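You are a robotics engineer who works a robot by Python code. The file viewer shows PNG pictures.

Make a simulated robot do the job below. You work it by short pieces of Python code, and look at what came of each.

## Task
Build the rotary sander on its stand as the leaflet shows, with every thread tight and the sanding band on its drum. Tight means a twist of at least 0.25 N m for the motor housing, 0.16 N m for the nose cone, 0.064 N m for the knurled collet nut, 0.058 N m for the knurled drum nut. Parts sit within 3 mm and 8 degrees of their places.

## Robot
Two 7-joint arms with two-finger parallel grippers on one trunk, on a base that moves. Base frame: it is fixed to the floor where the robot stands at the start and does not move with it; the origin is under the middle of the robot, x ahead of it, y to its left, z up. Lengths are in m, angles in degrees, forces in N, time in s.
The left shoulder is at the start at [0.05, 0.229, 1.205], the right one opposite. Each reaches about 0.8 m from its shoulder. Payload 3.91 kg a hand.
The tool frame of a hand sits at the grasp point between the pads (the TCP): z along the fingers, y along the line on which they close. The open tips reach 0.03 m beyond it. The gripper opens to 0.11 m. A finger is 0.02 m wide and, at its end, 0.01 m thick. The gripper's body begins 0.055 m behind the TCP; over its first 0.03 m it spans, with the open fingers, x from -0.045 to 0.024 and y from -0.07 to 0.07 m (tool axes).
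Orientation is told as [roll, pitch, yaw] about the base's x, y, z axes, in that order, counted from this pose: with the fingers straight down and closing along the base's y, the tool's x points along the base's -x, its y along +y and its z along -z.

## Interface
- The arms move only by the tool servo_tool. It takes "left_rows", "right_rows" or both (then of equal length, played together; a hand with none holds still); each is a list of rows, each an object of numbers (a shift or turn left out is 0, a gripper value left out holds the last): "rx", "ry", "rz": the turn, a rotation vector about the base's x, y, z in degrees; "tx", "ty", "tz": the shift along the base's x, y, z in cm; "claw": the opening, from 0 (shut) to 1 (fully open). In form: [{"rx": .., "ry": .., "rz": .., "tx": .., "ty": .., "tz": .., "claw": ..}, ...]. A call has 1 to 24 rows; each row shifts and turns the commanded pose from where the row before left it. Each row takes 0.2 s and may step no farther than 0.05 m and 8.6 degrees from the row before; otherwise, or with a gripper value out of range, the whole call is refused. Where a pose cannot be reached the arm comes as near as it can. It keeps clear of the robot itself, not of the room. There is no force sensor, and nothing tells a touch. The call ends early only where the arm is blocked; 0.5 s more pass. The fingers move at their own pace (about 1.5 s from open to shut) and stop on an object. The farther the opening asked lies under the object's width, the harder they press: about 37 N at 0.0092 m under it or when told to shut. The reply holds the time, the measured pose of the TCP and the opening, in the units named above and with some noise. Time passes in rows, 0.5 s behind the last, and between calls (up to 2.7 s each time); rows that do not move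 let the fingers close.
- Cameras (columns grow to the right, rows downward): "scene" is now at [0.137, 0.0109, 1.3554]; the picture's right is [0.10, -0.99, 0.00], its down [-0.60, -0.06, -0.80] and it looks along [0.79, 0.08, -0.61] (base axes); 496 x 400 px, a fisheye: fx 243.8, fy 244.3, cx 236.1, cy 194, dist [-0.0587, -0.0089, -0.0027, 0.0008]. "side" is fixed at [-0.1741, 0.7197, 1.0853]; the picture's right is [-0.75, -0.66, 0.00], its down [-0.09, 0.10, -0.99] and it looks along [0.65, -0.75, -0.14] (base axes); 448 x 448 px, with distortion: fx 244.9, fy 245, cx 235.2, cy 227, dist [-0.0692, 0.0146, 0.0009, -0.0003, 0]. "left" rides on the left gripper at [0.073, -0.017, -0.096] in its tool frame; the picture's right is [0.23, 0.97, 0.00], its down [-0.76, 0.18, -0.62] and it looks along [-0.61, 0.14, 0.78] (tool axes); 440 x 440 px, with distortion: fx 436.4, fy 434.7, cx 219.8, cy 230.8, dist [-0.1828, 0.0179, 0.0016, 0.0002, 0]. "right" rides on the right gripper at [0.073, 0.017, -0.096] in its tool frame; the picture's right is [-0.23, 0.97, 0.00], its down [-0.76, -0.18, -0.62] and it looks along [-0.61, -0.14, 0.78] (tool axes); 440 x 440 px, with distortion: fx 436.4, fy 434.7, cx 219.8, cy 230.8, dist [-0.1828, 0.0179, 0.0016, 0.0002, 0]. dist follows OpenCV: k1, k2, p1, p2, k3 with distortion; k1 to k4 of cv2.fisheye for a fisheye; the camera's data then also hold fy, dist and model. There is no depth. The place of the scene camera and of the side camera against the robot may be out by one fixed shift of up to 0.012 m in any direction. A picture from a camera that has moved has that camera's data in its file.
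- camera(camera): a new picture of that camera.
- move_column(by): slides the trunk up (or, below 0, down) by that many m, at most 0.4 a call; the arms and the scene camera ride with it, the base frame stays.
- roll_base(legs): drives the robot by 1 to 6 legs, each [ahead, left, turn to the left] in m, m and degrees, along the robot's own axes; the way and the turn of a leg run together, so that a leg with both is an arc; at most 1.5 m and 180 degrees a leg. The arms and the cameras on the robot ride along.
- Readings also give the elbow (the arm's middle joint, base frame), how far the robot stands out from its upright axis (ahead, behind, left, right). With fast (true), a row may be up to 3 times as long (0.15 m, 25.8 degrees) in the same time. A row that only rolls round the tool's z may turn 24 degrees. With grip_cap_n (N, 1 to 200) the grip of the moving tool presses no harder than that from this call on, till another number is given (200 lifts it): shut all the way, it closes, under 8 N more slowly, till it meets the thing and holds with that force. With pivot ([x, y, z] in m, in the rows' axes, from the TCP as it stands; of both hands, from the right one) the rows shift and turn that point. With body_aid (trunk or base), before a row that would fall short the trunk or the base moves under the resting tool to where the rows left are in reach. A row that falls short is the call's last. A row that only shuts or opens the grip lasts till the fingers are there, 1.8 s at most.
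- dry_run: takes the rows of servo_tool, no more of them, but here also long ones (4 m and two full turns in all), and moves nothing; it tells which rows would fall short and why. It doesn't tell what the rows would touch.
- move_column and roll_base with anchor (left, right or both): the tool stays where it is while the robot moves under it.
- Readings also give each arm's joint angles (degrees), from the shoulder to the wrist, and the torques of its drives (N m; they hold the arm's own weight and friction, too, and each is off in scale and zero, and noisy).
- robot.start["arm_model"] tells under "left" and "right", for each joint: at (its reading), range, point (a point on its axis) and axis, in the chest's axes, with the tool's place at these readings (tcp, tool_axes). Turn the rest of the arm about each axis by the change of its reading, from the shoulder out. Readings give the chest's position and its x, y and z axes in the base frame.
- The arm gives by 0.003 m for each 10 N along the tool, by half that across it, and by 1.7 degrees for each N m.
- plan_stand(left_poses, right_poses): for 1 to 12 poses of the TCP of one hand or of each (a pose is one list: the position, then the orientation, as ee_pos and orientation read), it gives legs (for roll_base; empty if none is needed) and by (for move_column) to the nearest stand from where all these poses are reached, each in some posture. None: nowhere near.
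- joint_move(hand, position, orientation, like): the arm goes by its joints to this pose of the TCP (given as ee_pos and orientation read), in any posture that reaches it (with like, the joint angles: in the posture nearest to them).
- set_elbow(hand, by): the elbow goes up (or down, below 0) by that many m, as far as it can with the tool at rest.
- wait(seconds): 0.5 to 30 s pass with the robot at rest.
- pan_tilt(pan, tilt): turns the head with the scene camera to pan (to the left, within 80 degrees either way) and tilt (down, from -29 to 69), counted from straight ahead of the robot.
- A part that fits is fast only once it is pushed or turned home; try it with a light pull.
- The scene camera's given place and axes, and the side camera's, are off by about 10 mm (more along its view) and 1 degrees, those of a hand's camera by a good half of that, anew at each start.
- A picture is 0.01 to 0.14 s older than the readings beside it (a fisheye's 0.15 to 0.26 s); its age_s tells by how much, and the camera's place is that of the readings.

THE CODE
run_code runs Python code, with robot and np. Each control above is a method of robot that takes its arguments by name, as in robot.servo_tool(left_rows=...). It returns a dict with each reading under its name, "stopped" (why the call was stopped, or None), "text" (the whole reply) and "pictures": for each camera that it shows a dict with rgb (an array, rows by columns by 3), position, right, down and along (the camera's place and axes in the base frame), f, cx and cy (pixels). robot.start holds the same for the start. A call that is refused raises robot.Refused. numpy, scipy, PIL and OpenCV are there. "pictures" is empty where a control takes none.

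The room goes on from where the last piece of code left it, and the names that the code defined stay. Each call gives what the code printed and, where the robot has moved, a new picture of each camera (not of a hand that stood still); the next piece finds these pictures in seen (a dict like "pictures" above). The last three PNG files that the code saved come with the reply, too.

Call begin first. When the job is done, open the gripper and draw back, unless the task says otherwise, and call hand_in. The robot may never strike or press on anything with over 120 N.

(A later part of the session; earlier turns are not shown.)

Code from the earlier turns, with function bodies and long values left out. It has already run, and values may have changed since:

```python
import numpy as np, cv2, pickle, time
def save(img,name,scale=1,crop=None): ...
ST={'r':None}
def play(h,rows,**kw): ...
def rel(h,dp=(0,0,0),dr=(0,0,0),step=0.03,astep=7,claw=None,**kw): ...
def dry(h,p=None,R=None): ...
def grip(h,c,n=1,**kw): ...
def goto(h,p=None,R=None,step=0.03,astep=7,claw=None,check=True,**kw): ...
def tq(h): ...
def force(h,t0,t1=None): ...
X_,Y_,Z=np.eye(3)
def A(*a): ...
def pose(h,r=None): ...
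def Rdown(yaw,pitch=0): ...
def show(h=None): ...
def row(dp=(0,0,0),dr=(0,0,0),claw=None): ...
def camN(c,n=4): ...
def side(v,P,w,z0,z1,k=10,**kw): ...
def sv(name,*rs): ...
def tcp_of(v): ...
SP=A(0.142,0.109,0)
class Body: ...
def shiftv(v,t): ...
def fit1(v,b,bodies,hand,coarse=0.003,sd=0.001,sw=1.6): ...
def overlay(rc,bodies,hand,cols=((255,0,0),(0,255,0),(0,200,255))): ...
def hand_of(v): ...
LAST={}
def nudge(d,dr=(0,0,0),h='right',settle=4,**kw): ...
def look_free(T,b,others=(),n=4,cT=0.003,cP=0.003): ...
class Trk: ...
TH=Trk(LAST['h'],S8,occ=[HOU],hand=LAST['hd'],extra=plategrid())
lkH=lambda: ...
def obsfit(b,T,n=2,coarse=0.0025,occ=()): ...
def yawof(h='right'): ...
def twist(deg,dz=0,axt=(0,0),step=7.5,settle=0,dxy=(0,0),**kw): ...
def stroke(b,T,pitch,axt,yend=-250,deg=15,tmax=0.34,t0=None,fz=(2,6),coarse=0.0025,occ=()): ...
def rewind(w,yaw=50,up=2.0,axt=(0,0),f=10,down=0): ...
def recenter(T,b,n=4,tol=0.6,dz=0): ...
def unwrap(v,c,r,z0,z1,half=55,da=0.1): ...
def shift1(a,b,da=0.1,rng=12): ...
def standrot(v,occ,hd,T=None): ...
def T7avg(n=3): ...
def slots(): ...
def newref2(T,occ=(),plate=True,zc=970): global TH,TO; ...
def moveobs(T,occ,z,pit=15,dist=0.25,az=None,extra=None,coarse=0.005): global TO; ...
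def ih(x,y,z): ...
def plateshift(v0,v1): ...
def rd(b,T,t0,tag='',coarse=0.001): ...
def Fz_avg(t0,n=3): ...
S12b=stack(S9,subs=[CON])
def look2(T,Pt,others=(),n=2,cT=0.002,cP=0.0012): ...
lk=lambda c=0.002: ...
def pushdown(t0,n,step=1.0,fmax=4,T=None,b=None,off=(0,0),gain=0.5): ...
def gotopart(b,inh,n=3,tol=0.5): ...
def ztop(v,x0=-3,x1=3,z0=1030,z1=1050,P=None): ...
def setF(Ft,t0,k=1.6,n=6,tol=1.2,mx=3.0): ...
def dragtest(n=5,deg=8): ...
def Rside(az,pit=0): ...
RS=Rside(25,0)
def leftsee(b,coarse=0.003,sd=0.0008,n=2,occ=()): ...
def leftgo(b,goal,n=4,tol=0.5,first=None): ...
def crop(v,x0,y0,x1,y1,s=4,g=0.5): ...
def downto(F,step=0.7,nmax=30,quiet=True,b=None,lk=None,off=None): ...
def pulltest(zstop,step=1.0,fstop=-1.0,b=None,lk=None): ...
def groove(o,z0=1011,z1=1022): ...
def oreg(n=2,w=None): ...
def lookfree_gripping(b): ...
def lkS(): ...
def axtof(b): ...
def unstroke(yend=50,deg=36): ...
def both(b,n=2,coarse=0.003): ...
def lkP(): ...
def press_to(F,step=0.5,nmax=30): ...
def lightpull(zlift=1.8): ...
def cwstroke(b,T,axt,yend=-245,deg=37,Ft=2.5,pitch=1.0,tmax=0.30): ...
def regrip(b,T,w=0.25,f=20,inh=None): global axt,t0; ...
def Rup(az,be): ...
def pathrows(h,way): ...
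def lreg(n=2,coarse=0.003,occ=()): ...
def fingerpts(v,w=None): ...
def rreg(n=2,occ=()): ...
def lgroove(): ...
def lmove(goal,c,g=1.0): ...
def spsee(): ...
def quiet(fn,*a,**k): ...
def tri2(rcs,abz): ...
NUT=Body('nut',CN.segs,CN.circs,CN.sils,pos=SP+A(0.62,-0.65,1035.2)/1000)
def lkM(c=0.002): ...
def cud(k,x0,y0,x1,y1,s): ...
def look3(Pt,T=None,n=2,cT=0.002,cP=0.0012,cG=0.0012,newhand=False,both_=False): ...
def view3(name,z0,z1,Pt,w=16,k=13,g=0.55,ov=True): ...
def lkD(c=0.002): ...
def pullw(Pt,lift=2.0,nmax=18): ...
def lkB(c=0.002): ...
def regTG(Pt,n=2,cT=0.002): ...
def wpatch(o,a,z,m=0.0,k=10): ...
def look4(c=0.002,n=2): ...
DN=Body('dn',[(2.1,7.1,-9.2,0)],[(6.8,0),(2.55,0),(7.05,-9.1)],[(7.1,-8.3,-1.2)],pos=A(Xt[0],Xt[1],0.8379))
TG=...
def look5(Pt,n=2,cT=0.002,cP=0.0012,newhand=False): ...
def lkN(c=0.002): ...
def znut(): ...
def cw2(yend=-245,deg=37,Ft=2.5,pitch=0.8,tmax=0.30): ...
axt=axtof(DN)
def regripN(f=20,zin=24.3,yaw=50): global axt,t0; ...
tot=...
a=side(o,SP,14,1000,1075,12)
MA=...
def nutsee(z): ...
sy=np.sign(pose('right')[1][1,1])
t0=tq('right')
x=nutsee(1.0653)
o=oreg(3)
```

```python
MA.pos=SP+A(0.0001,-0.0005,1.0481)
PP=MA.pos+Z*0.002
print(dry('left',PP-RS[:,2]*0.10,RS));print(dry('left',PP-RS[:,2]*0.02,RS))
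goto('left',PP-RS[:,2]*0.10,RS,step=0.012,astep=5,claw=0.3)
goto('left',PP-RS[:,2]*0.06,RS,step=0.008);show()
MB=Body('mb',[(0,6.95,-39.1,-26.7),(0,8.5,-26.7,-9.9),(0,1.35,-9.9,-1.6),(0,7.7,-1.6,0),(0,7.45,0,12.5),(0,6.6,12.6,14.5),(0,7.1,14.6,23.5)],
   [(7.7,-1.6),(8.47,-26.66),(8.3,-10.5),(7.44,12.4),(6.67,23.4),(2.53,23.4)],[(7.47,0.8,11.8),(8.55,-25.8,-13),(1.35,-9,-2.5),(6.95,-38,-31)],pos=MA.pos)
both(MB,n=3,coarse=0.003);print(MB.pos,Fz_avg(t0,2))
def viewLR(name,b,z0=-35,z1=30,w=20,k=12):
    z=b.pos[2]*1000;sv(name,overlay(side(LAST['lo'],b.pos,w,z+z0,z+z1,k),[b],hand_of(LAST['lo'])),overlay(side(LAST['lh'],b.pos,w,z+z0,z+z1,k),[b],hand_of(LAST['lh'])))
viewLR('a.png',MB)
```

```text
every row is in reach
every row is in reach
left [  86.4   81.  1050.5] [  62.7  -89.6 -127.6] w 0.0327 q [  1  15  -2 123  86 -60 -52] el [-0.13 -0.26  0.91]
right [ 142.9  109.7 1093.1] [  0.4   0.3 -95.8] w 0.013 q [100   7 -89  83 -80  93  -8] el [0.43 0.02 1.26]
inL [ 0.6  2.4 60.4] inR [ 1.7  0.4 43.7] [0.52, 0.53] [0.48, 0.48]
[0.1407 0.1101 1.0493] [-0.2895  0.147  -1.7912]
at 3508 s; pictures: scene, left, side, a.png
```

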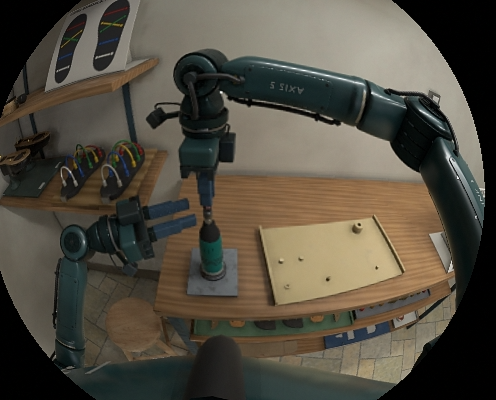

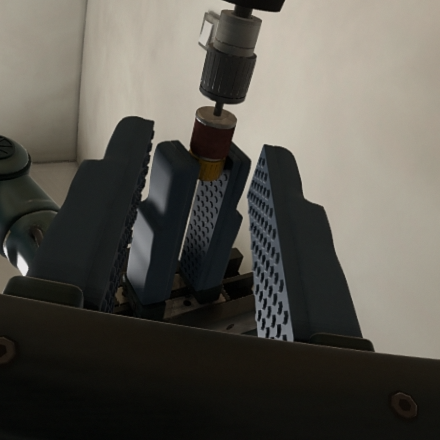

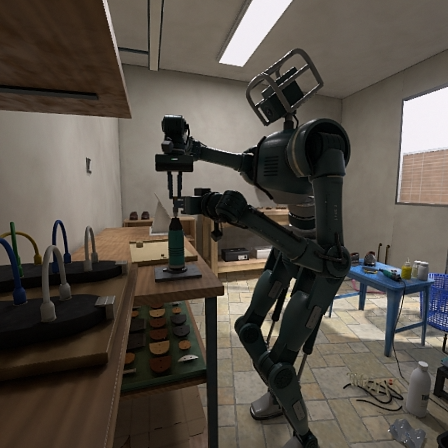

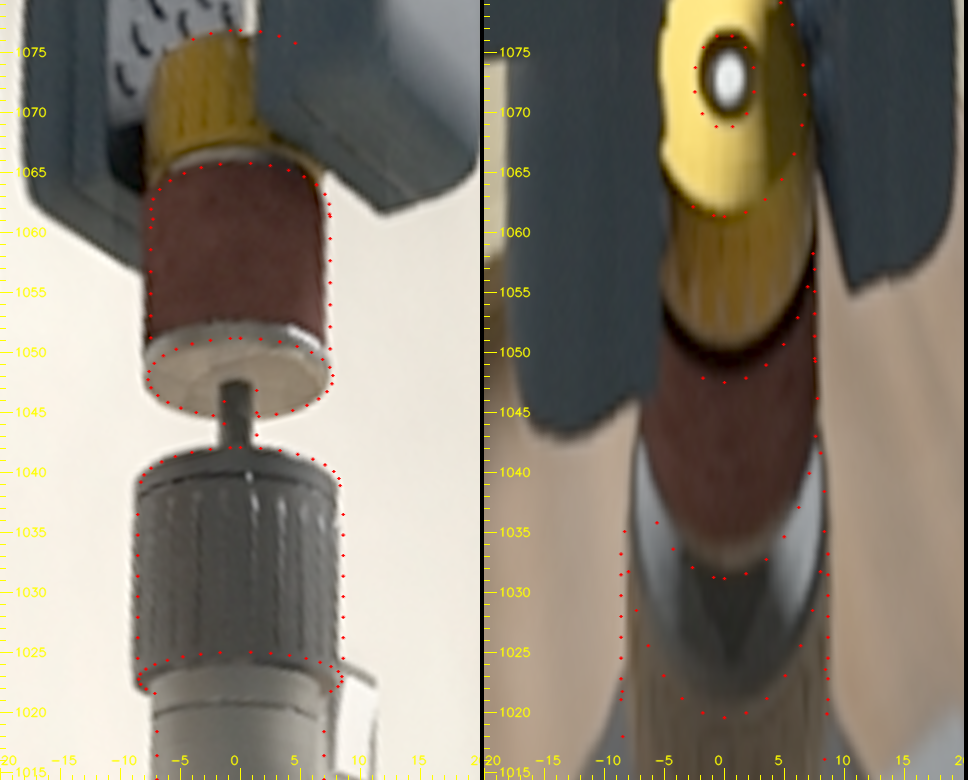

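```python
def inL():
    quiet(both,MB,2,0.002);p,R=tcp_of(LAST['lo']);x=R.T@(MB.pos-p)*1000;print('inL',np.round(x,1),np.round(Fz_avg(t0,1),1));return x
def lgo(goal,x,g=1.0):
    rel('left',pose('left')[1]@(x-A(*goal))/1000*g,step=0.004);play('left',[row()]*2);return inL()
x=inL()
x=lgo((0.8,0,52),x);x=lgo((0.8,0,36),x);x=lgo((1.2,0,21),x)
for i in range(4):
    if abs(x[0]-1.7)<0.6 and abs(x[1])<0.5: break
    x=lgo((1.7,0,21),x,0.6)
viewLR('a.png',MB)
```

```text
inL [ 0.6  2.7 60.5] [-0.3  0.2 -2. ]
inL [ 0.5  1.  52.8] [ 0.1 -0.1 -2.4]
inL [ 0.9 -0.5 34.8] [-0.7  0.1 -1.7]
inL [ 1.5 -1.  20.6] [-0.3  0.  -1.8]
inL [ 1.6 -0.9 20.7] [-0.2  0.2 -1.7]
inL [ 1.4 -0.2 20.9] [ 0.1 -0.2 -2.2]
at 3517 s; pictures: scene, left, side, a.png
```

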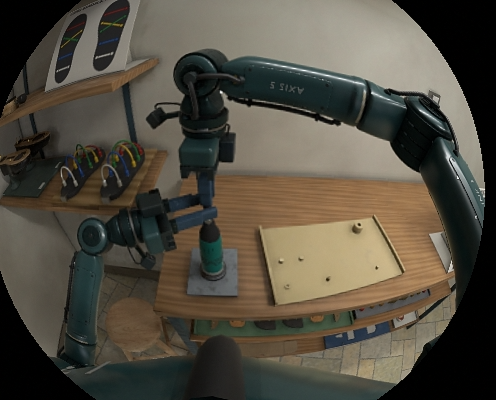

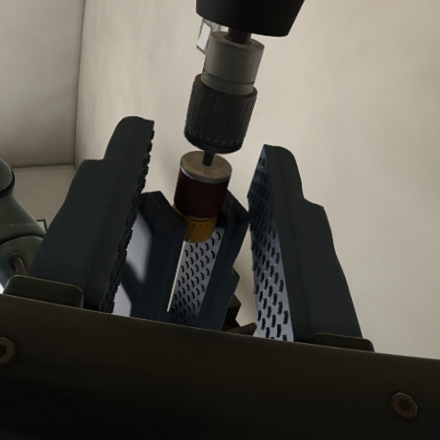

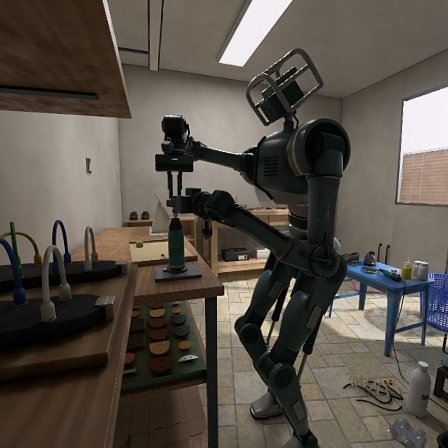

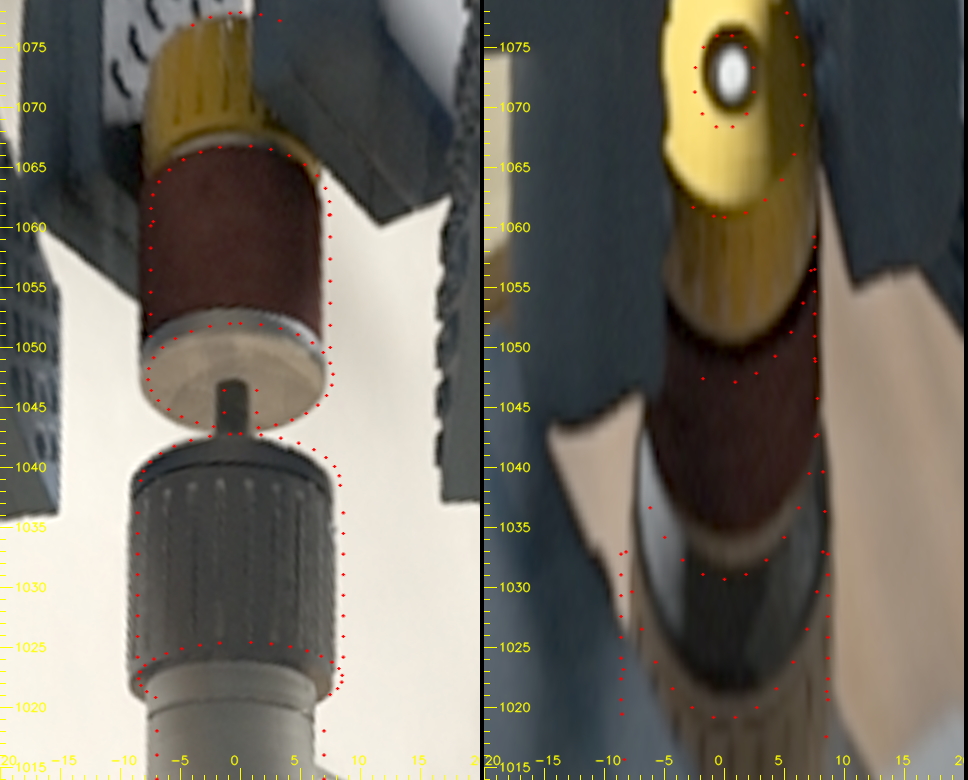

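```python
def inL1():
    quiet(both,MB,2,0.002);o=LAST['lo'];t,rms,q,H=fit1(o,MB,[MB],hand_of(o),coarse=0.001,sd=0.0002);p,R=tcp_of(o);x=R.T@(MB.pos+t-p)*1000;print('inL',np.round(x,1),round(q,2),np.round(Fz_avg(t0,1),1));return x
x=inL1()
for i in range(4):
    if abs(x[0]-1.7)<0.7 and abs(x[1])<0.45: break
    rel('left',pose('left')[1]@(x-A(1.7,0,21))/1000*0.6,step=0.004);play('left',[row()]*2);x=inL1()
h=camN('right',1);p,R=tcp_of(h);axt=(R.T@(MB.pos-p))[:2]*[1000,0];print(axt)
t1=tq('right');tl0=tq('left')
grip('left',0.17,grip_cap_n=5);print(ST['r']['left_gripper_width'],Fz_avg(t1,1))
grip('left',0.0,grip_cap_n=6);play('left',[row()]*3);print(ST['r']['left_gripper_width'],Fz_avg(t1,2),np.round(-force('left',tl0)[:3],1))
x=inL1();viewLR('a.png',MB)
```

```text
inL [ 1.9  0.5 20.9] 0.41 [-0.5  0.2 -1.6]
inL [ 1.9  0.5 20.9] 0.41 [ 0.   0.1 -2.1]
inL [ 2.   0.5 20.9] 0.41 [-0.1  0.2 -2. ]
inL [ 1.9 -0.1 21.4] 0.48 [-0.1 -0.1 -1.8]
[1.0419 0.    ]
0.0197 [-0.0451  0.3459 -0.1621]
0.0151 [-0.1142  0.2636  0.2732] [0.2 0.1 0.1]
inL [ 1.4 -0.2 21.2] 0.49 [-0.1  0.3 -1.4]
at 3525 s; pictures: scene, left, side, a.png
```

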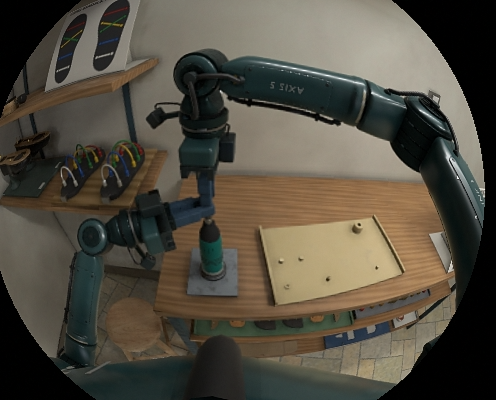

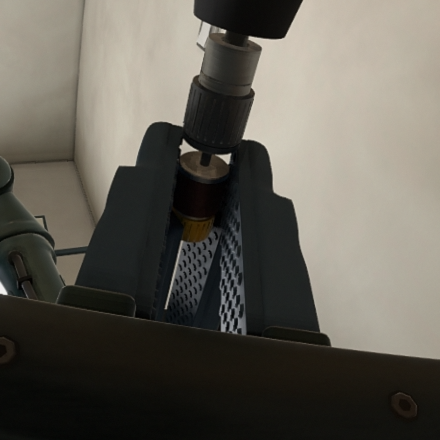

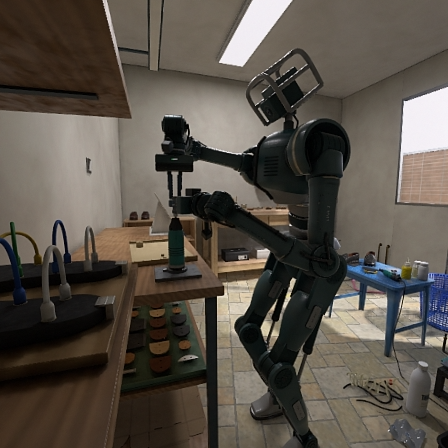

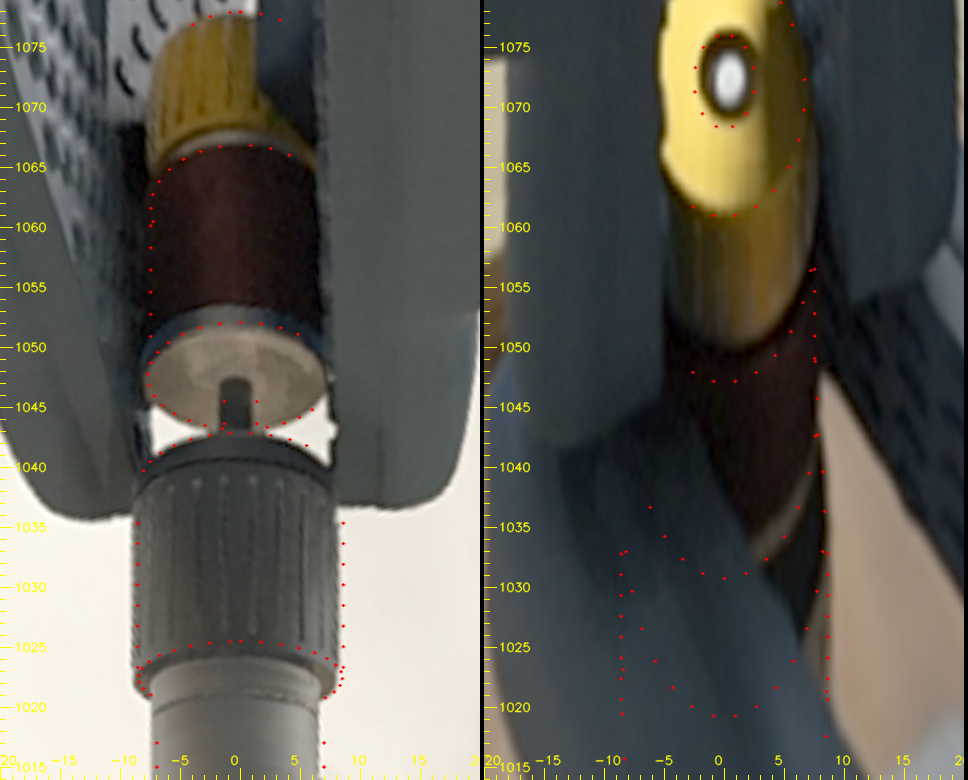

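```python
grip('left',0.0,grip_cap_n=200);print(ST['r']['left_gripper_width'],Fz_avg(t1,2))
def knurlL(o,zr=(-23,-15)):
    t,rms,q,H=fit1(o,MB,[MB],hand_of(o),coarse=0.001,sd=0.0002);c=MB.pos+t;return unwrap(o,c,8.5,c[2]*1000+zr[0],c[2]*1000+zr[1],half=50)
def lpic():
    o=camN('left',2);return shiftv(o,(o['tcp'][0]-tcp_of(o)[0])/2)
quiet(both,MB,2,0.002);k0=knurlL(lpic());PICS=[(lpic(),camN('right',2))];LOG=[]
for i in range(14):
    r=twist(3,axt=axt);T7=r['right_joint torques'][6];o=lpic();k1=knurlL(o);PICS.append((o,camN('right',1)))
    LOG.append(T7);print(round(float(yawof()),1),T7,r['left_gripper_width'],shift1(k0,k1,rng=7),np.round(Fz_avg(t1,1),1));k0=k1
    if len(LOG)>2 and np.mean(LOG[-3:])>0.305: break
idx=[0,len(PICS)//3,2*len(PICS)//3,len(PICS)-1]
save(np.vstack([np.hstack([crop(PICS[i][0],160,60,270,250) for i in idx]),np.hstack([crop(PICS[i][1],155,120,265,230) for i in idx])]),'a.png')
```

```text
0.0144 [-0.1704  0.6586 -0.0896]
-98.8 0.16 0.0144 (-0.3, np.float32(0.99)) [-0.4  1.1  0.1]
-101.7 0.22 0.0144 (0.4, np.float32(0.99)) [-0.3  1.  -0.7]
-104.6 0.21 0.0144 (-0.1, np.float32(0.98)) [-0.1 -0.3 -0.9]
-107.7 0.26 0.0144 (0.2, np.float32(0.99)) [ 2.  -1.2 -0.4]
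-110.5 0.22 0.0144 (0.1, np.float32(1.0)) [ 0.9 -1.5 -0.9]
-113.3 0.22 0.0144 (0.2, np.float32(0.99)) [ 1.4 -2.8 -0.8]
-116.5 0.22 0.0144 (0.1, np.float32(0.99)) [ 1.5 -3.4 -2.8]
-119.7 0.25 0.0144 (-0.1, np.float32(0.98)) [ 1.6 -3.3 -1.5]
-122.5 0.21 0.0144 (0.1, np.float32(0.99)) [ 0.9 -3.  -1.4]
-125.9 0.25 0.0144 (0.1, np.float32(0.99)) [ 0.  -2.2 -0.7]
-128.4 0.25 0.0144 (-0.1, np.float32(0.99)) [ 0.9 -4.  -0.5]
-131.8 0.29 0.0144 (0.2, np.float32(0.99)) [ 0.2 -3.7 -0.6]
-134.7 0.22 0.0144 (0.5, np.float32(0.98)) [ 1.4 -3.7 -0.8]
-137.7 0.2 0.0144 (0.2, np.float32(0.99)) [ 0.8 -3.9 -0.3]
at 3537 s; pictures: scene, right, left, side, a.png
```

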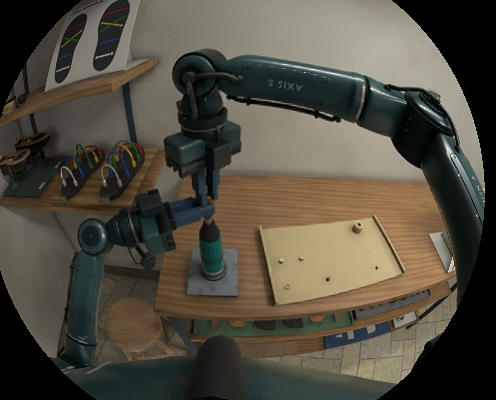

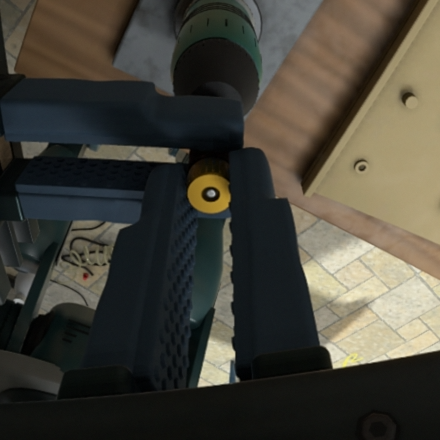

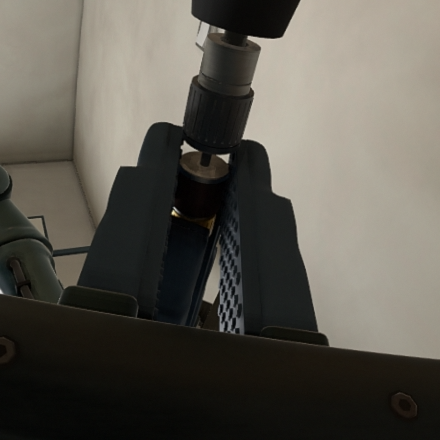

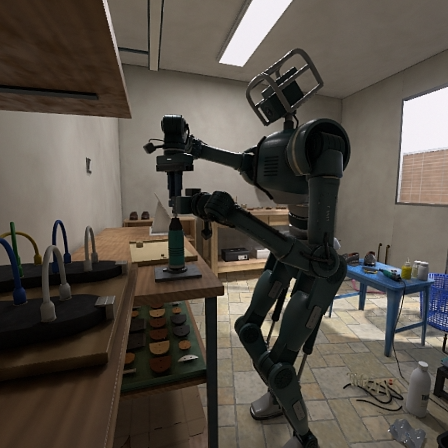

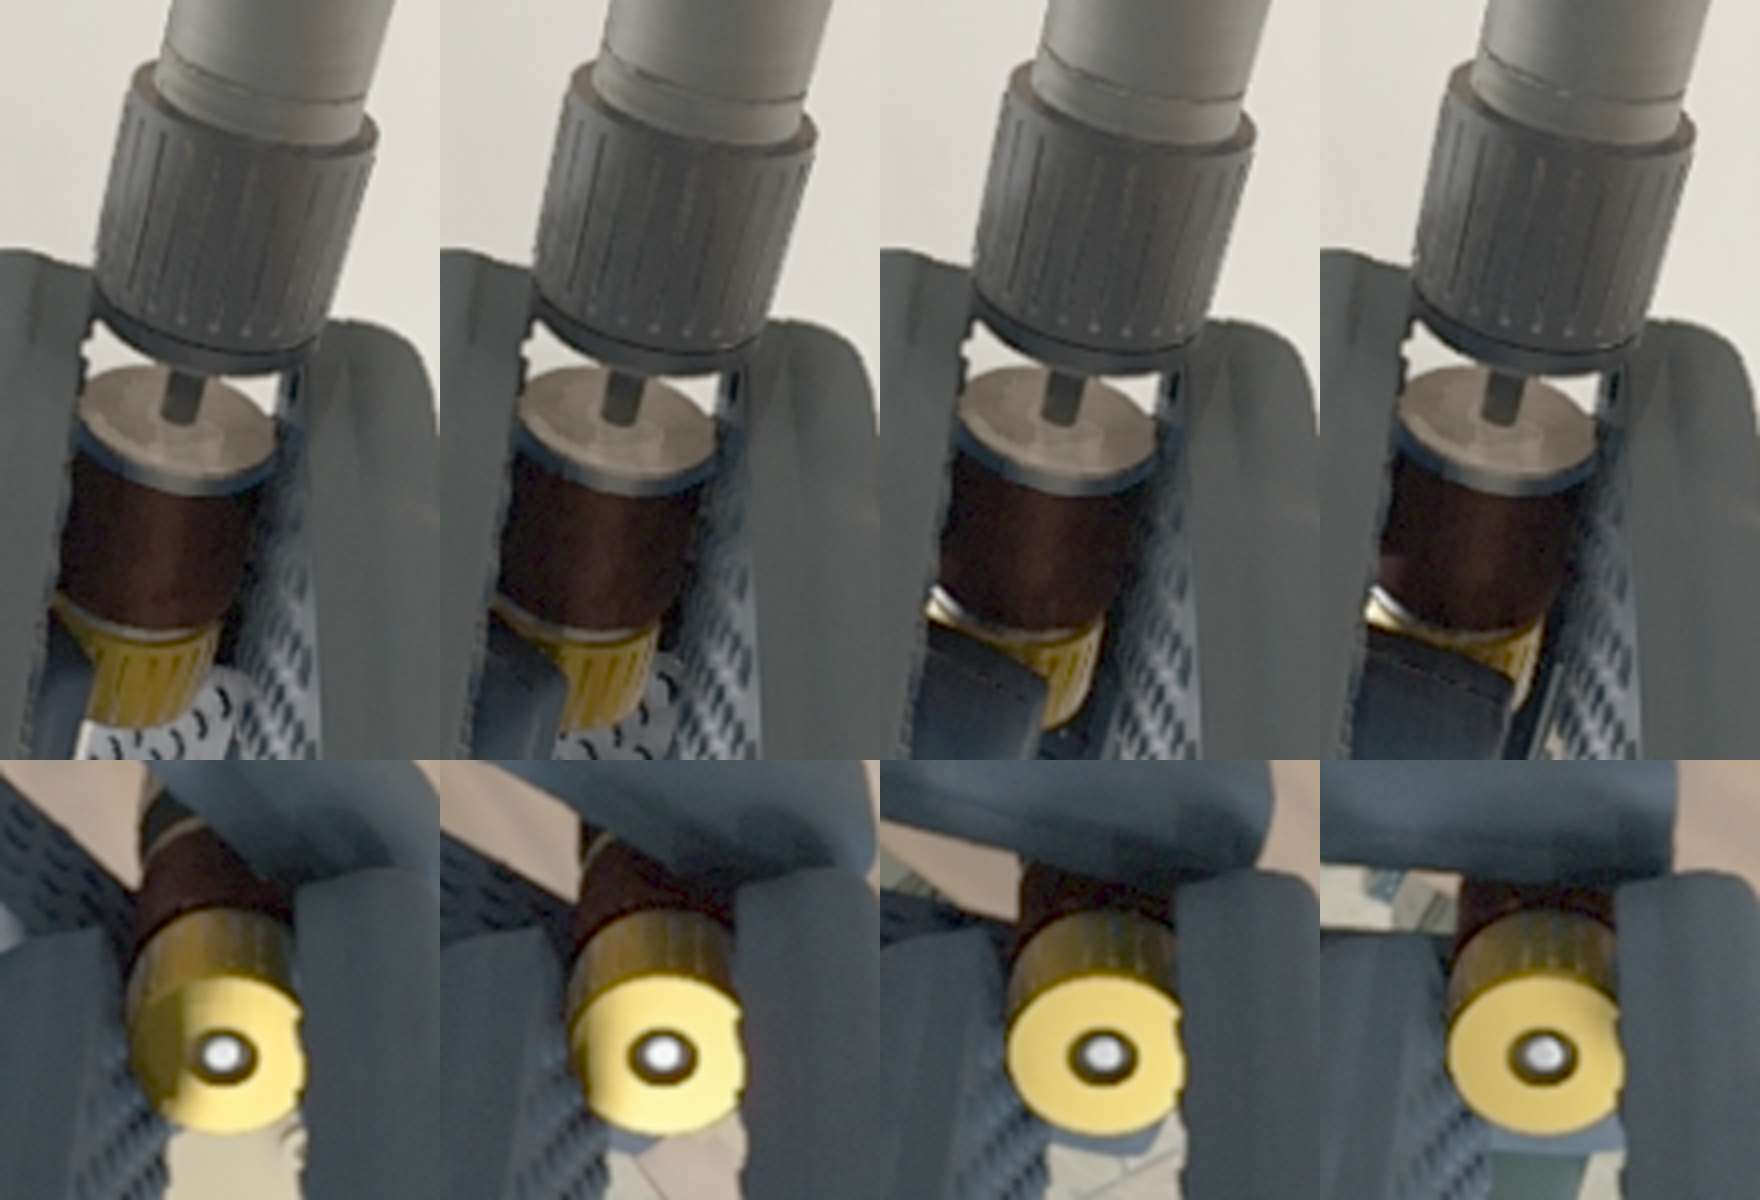

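```python
LOG=[]
for i in range(16):
    r=twist(4,axt=axt);T7=r['right_joint torques'][6];o=lpic();k1=knurlL(o);PICS.append((o,camN('right',1)))
    LOG.append(T7);print(round(float(yawof()),1),T7,r['left_gripper_width'],shift1(k0,k1,rng=7),np.round(Fz_avg(t1,1),1),np.round(-force('left',tl0)[:3],1));k0=k1
    if len(LOG)>2 and np.mean(LOG[-3:])>0.305: break
idx=[15,(15+len(PICS))//2,len(PICS)-1]
save(np.vstack([np.hstack([crop(PICS[i][0],160,60,270,250) for i in idx]),np.hstack([crop(PICS[i][1],155,120,265,230) for i in idx])]),'a.png')
```

```text
-141.7 0.22 0.0144 (0.6, np.float32(0.83)) [ 0.8 -4.   0.2] [-1.1  4.3  2.6]
-145.8 0.2 0.0144 (0.1, np.float32(0.97)) [ 1.1 -4.4  0.6] [-1.3  4.3  1.7]
-149.8 0.22 0.0144 (0.1, np.float32(0.98)) [-0.5 -4.  -0.1] [0.5 4.4 3. ]
-153.8 0.26 0.0144 (-0.1, np.float32(0.97)) [-0.2 -4.2  0.5] [-0.8  5.   2. ]
-157.6 0.26 0.0144 (0.0, np.float32(0.98)) [ 0.  -4.5  0.3] [-1.1  6.   2.2]
-161.5 0.26 0.0144 (0.1, np.float32(0.98)) [ 0.1 -4.3  0.7] [-1.   5.8  2.3]
-165.6 0.27 0.0144 (0.1, np.float32(0.97)) [-0.6 -4.7  0.1] [-0.1  5.7  1.9]
-169.5 0.26 0.0144 (0.1, np.float32(0.98)) [-0.3 -4.   0.2] [-0.7  5.   2.1]
-173.5 0.26 0.0144 (0.1, np.float32(0.97)) [ 1.  -4.1 -0.2] [-0.9  5.5  2.5]
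-177.6 0.24 0.0144 (0.3, np.float32(0.96)) [-0.2 -3.4 -0.6] [-0.4  4.6  3.8]
-181.7 0.27 0.0144 (0.0, np.float32(0.96)) [ 0.5 -2.1 -0.3] [0.2 3.4 3.4]
-185.7 0.28 0.0144 (0.0, np.float32(0.95)) [-0.  -2.3  0.3] [-0.   3.1  1.8]
-189.8 0.27 0.0144 (0.1, np.float32(0.96)) [ 1.4 -1.6  1.8] [-0.9  2.9  0.9]
-193.6 0.24 0.0144 (-0.3, np.float32(0.97)) [-0.6 -4.4  0. ] [0.3 4.3 3.2]
-197.7 0.3 0.0144 (0.7, np.float32(0.97)) [-0.3 -4.2 -0.2] [0.3 5.2 3.8]
-202.0 0.21 0.0144 (-0.3, np.float32(0.97)) [-1.3 -3.  -0.5] [1.3 4.9 3.3]
at 3551 s; pictures: scene, right, left, side, a.png
```

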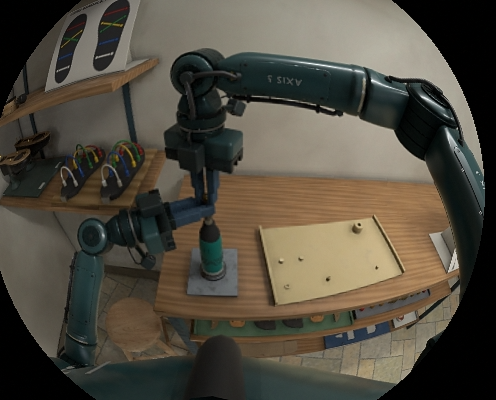

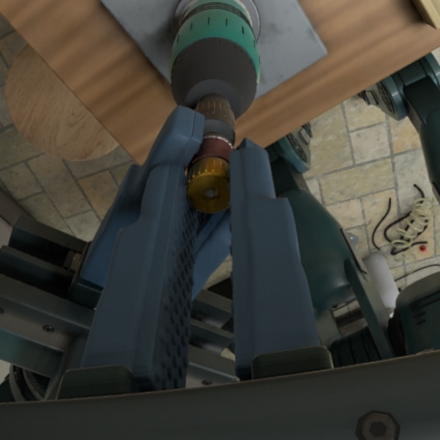

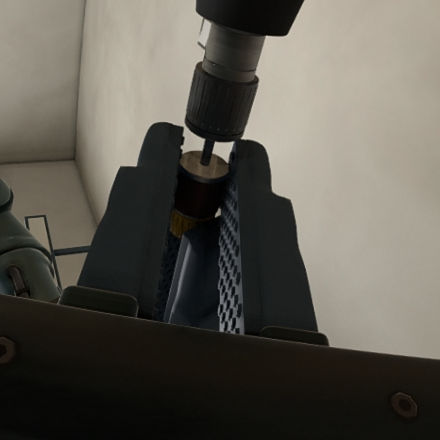

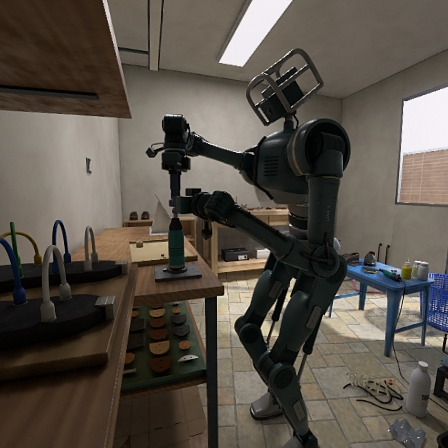

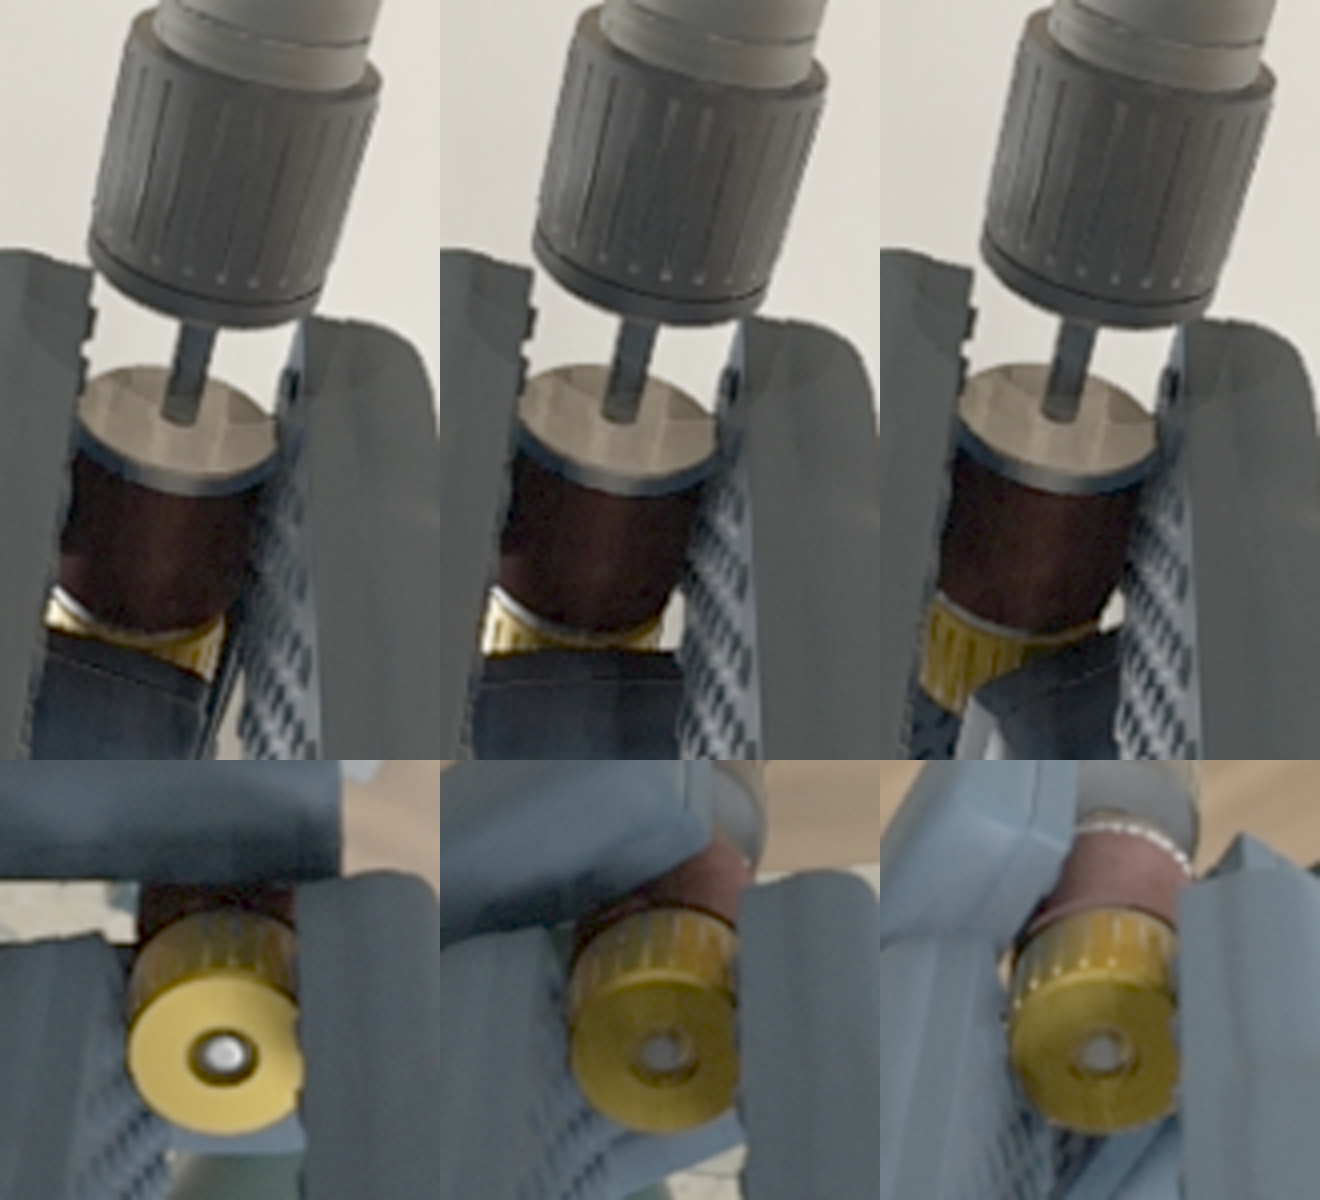

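```python
grip('left',0.3);print(Fz_avg(t0,2),Fz_avg(t1,1));t2=tq('right')
T=[twist(4,axt=axt)['right_joint torques'][6] for i in range(5)];print('free',T)
out=[]
for i in range(9):
    nudge(Z*0.001);f=Fz_avg(t2,1);out.append(np.round(f,1).tolist())
    if f[2]<-3: break
print(out)
o=lpic();save(crop(o,130,20,300,270,4),'a.png')
```

```text
[ 0.7651 -1.9208  0.027 ] [ 0.0538 -1.2975  1.8011]
free [0.13, 0.19, 0.12, 0.18, 0.2]
[[-0.5, -1.1, -0.6], [-0.1, -0.2, -0.0], [-0.3, -0.4, -0.3], [-0.5, -1.0, 0.1], [0.1, -0.6, -0.0], [-0.0, -0.7, -0.2], [0.3, -0.9, -0.3], [-0.4, -0.9, -0.2], [0.1, -0.4, -0.5]]
at 3568 s; pictures: scene, right, left, side, a.png
```

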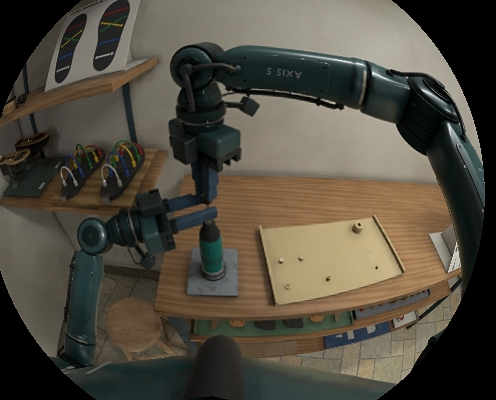

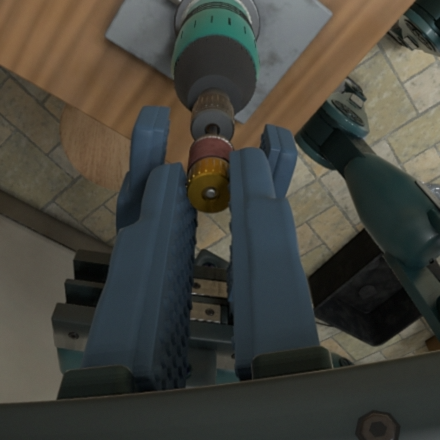

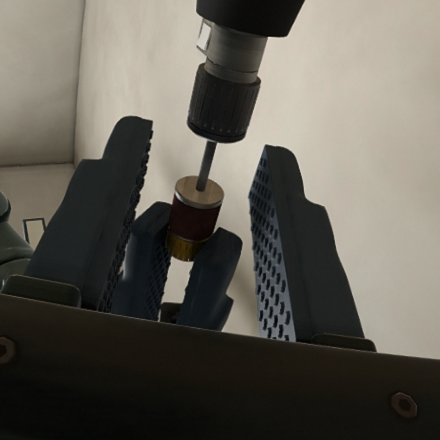

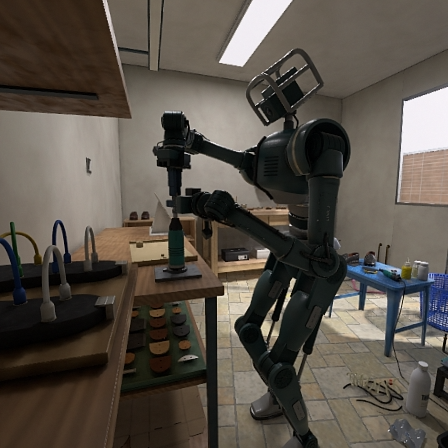

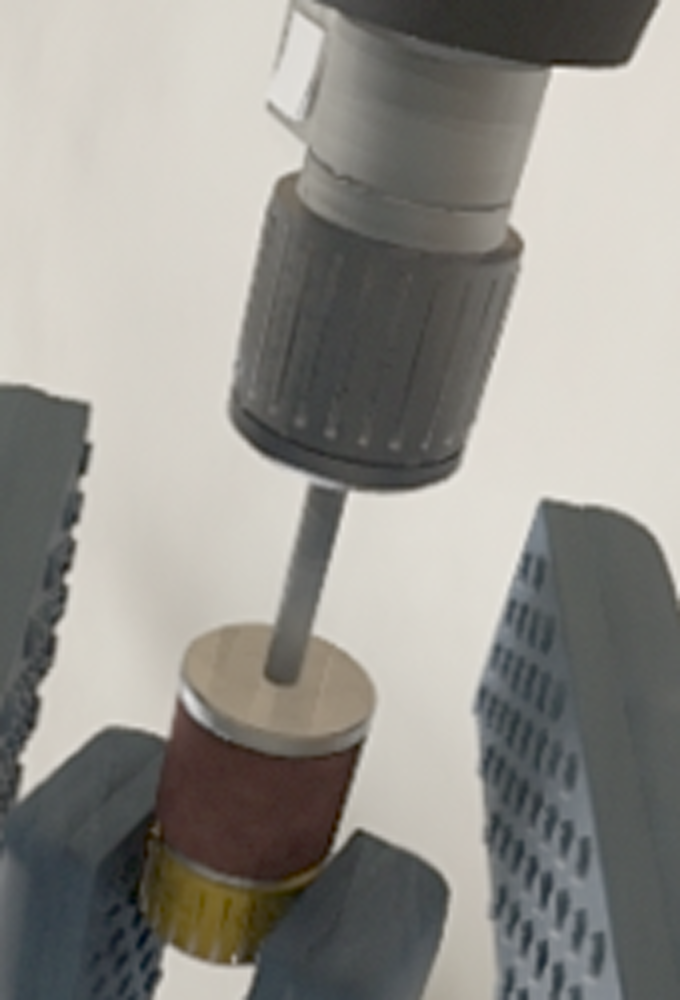

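```python
import inspect
show()
x=both(MA,2,0.003)
viewLR('v.png',MA,-45,40,25,8)
print(MA.pos, yawof() if True else 0)
print(tq('right'), t2)
```

```text
left [ 120.7  101.4 1050.4] [-45.4 -89.8 -19.5] w 0.0333 q [  6  12  -7 120  81 -58 -50] el [-0.11 -0.23  0.91]
right [ 139.3  109.3 1102.9] [  0.1   0.4 138.2] w 0.013 q [107   6 -95  82 -73  89 116] el [0.42 0.01 1.29]
inL [-0.8  0.8 24.3] inR [ 3.9  0.5 51.9] [0.17, 0.22] [0.01, 0.01]
[0.1427 0.1121 1.0512] -221.79999999999995
[11.88  1.31  4.82 -2.27 -0.04  0.14  0.16] [11.83  1.18  4.63 -2.06 -0.05  0.13  0.13]
at 3568 s; pictures: v.png
```

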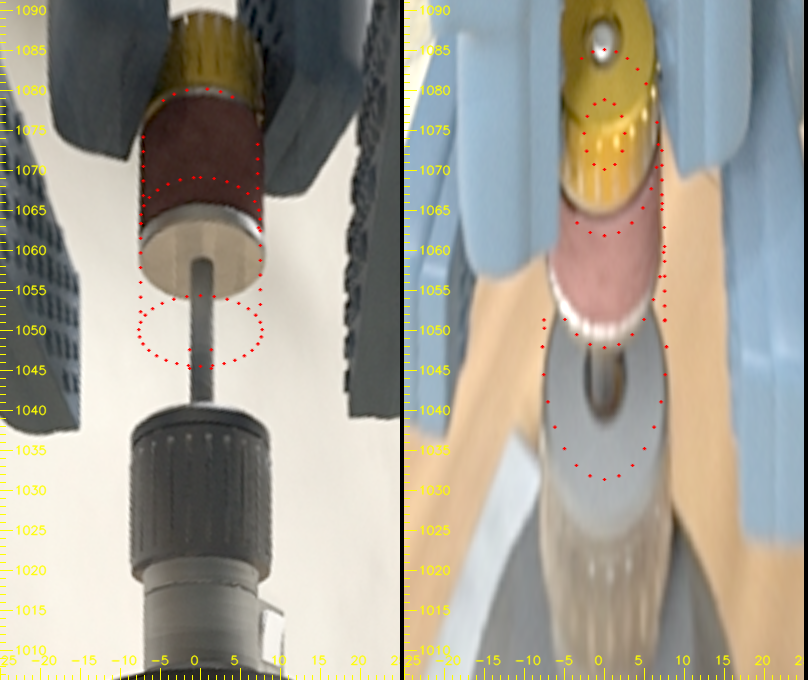

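```python
MA.pos=MA.pos+Z*0.008
x=both(MA,2,0.002)
nudge(Z*0.008)
MA.pos=MA.pos+Z*0.008
twist(-120,0,axt,7.5)
play('right',[row()]*2)
show()
x=both(MA,2,0.003);x=both(MA,2,0.002)
viewLR('v.png',MA,-45,40,25,8)
print(MA.pos,yawof())
```

```text
inL [-6.6  0.3 20.6] inR [ 0.3 -0.5 46. ] [0.35, 0.33] [0.14, 0.14]
left [ 120.7  101.4 1050.4] [-45.8 -89.8 -19.3] w 0.0333 q [  6  12  -7 120  81 -58 -50] el [-0.11 -0.23  0.91]
right [ 140.1  108.7 1111.1] [   0.2    0.4 -102. ] w 0.013 q [101   7 -87  82 -80  96  -2] el [0.43 0.02 1.27]
inL [-17.    0.7  20.6] inR [ 1.5  0.3 43.8] [0.45, 0.64] [0.4, 0.4]
inL [-16.9   0.7  20.6] inR [ 1.5  0.4 44. ] [0.41, 0.52] [0.38, 0.38]
[0.1394 0.1105 1.0673] -102.00000000000001
at 3573 s; pictures: scene, right, side, v.png
```

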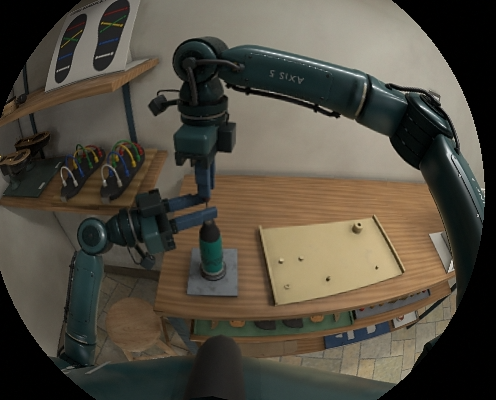

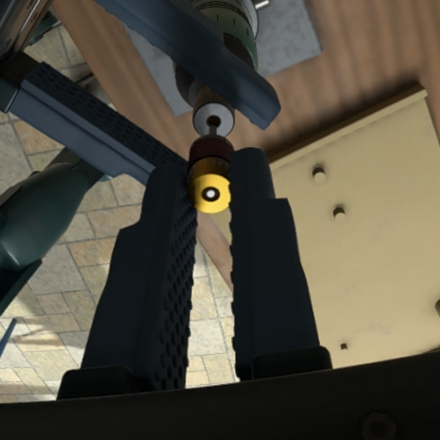

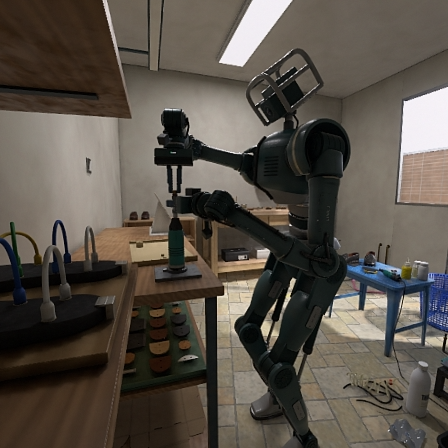

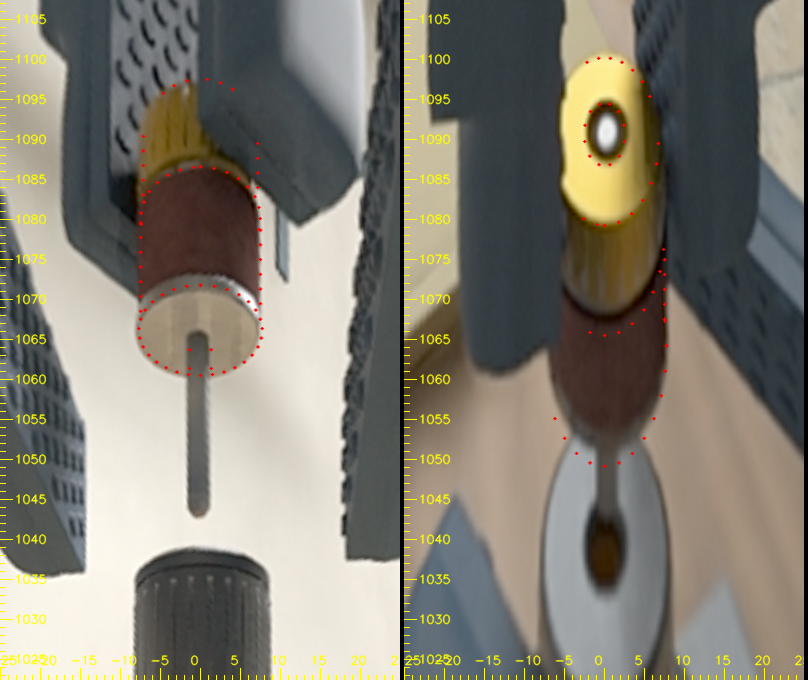

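```python
def inLA():
    quiet(both,MA,2,0.002);o=LAST['lo'];t,rms,q,H=fit1(o,MA,[MA],hand_of(o),coarse=0.001,sd=0.0002);p,R=tcp_of(o);x=R.T@(MA.pos+t-p)*1000;print('inL',np.round(x,1),round(q,2));return x
def lgoA(goal,x,g=1.0):
    rel('left',pose('left')[1]@(x-A(*goal))/1000*g,step=0.004);play('left',[row()]*2);return inLA()
x=inLA()
x=lgoA((-8.5,0,20),x)
if np.abs(x-A(-8.5,0,20))[:2].max()>0.6: x=lgoA((-8.5,0,20),x,0.7)
viewLR('v.png',MA,-35,35,25,9)
show()
```

```text
inL [-16.6   1.   20.6] 0.39
inL [-8.9  1.4 20.9] 0.38
inL [-8.6 -0.6 19.4] 0.42
left [ 121.4  102.5 1057.9] [-46.1 -89.8 -18.9] w 0.0333 q [  7  12  -7 120  80 -59 -48] el [-0.11 -0.23  0.9 ]
right [ 140.1  108.7 1111.1] [   0.2    0.3 -102. ] w 0.013 q [101   7 -87  82 -80  96  -2] el [0.43 0.02 1.27]
at 3575 s; pictures: scene, left, side, v.png
```

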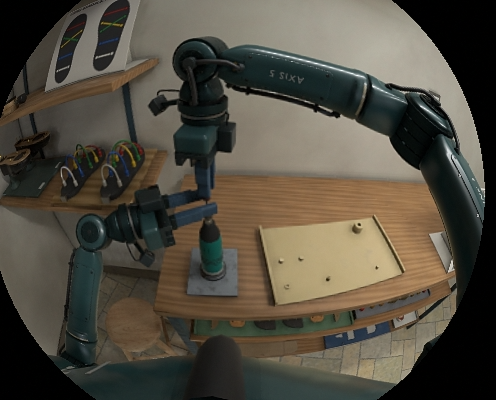

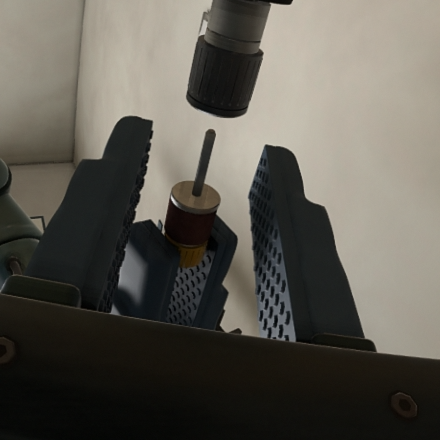

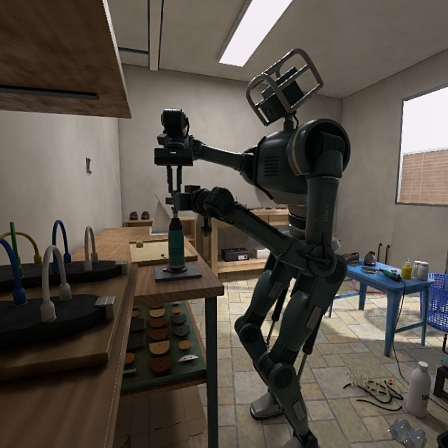

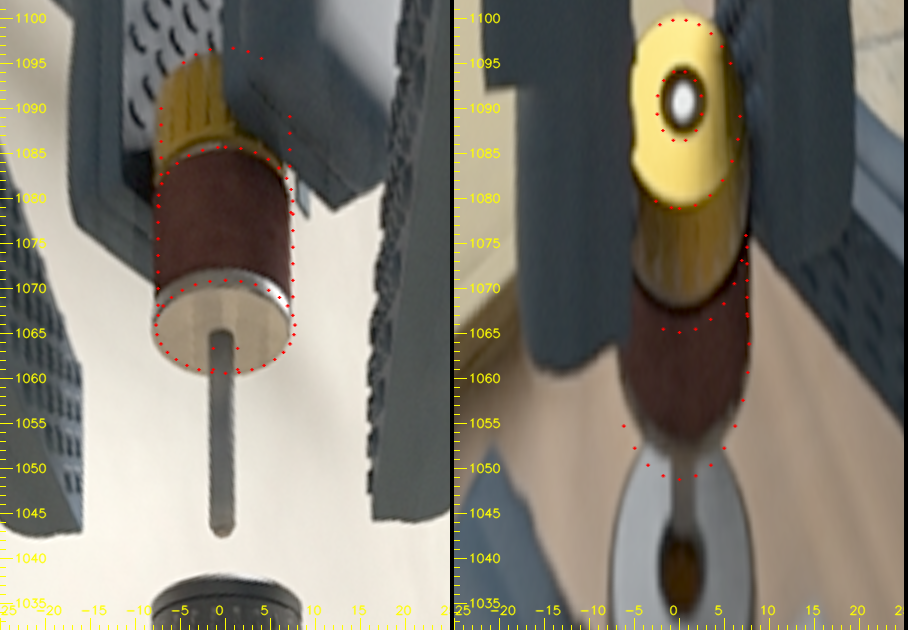

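```python
def t7(n=2): return np.mean([play('right',[row()])['right_joint torques'][6] for _ in range(n)])
twist(-12,0,axt,6)
fr=[]
for i in range(4):
    twist(3,0,axt,3);fr.append(round(t7(3),3))
print('free',fr)
t0=np.mean([np.array(play('right',[row()])['right_joint torques']) for _ in range(4)],0)
x=inLA()
grip('left',0.18,2,grip_cap_n=6)
grip('left',0.0,4,grip_cap_n=6)
print(ST['r']['left_gripper_width'],np.round(Fz_avg(t0,2),1))
grip('left',0.0,4,grip_cap_n=200)
print(ST['r']['left_gripper_width'],np.round(Fz_avg(t0,2),1),t7())
x=inLA()
viewLR('v.png',MA,-35,35,25,9)
```

```text
free [np.float64(0.167), np.float64(0.14), np.float64(0.147), np.float64(0.14)]
inL [-8.8 -0.9 19. ] 0.35
0.0153 [-0.7  0.9  0.4]
0.0145 [0.1 0.5 0.1] 0.15
inL [-9.  -0.  19.1] 0.36
at 3589 s; pictures: scene, left, side, v.png
```

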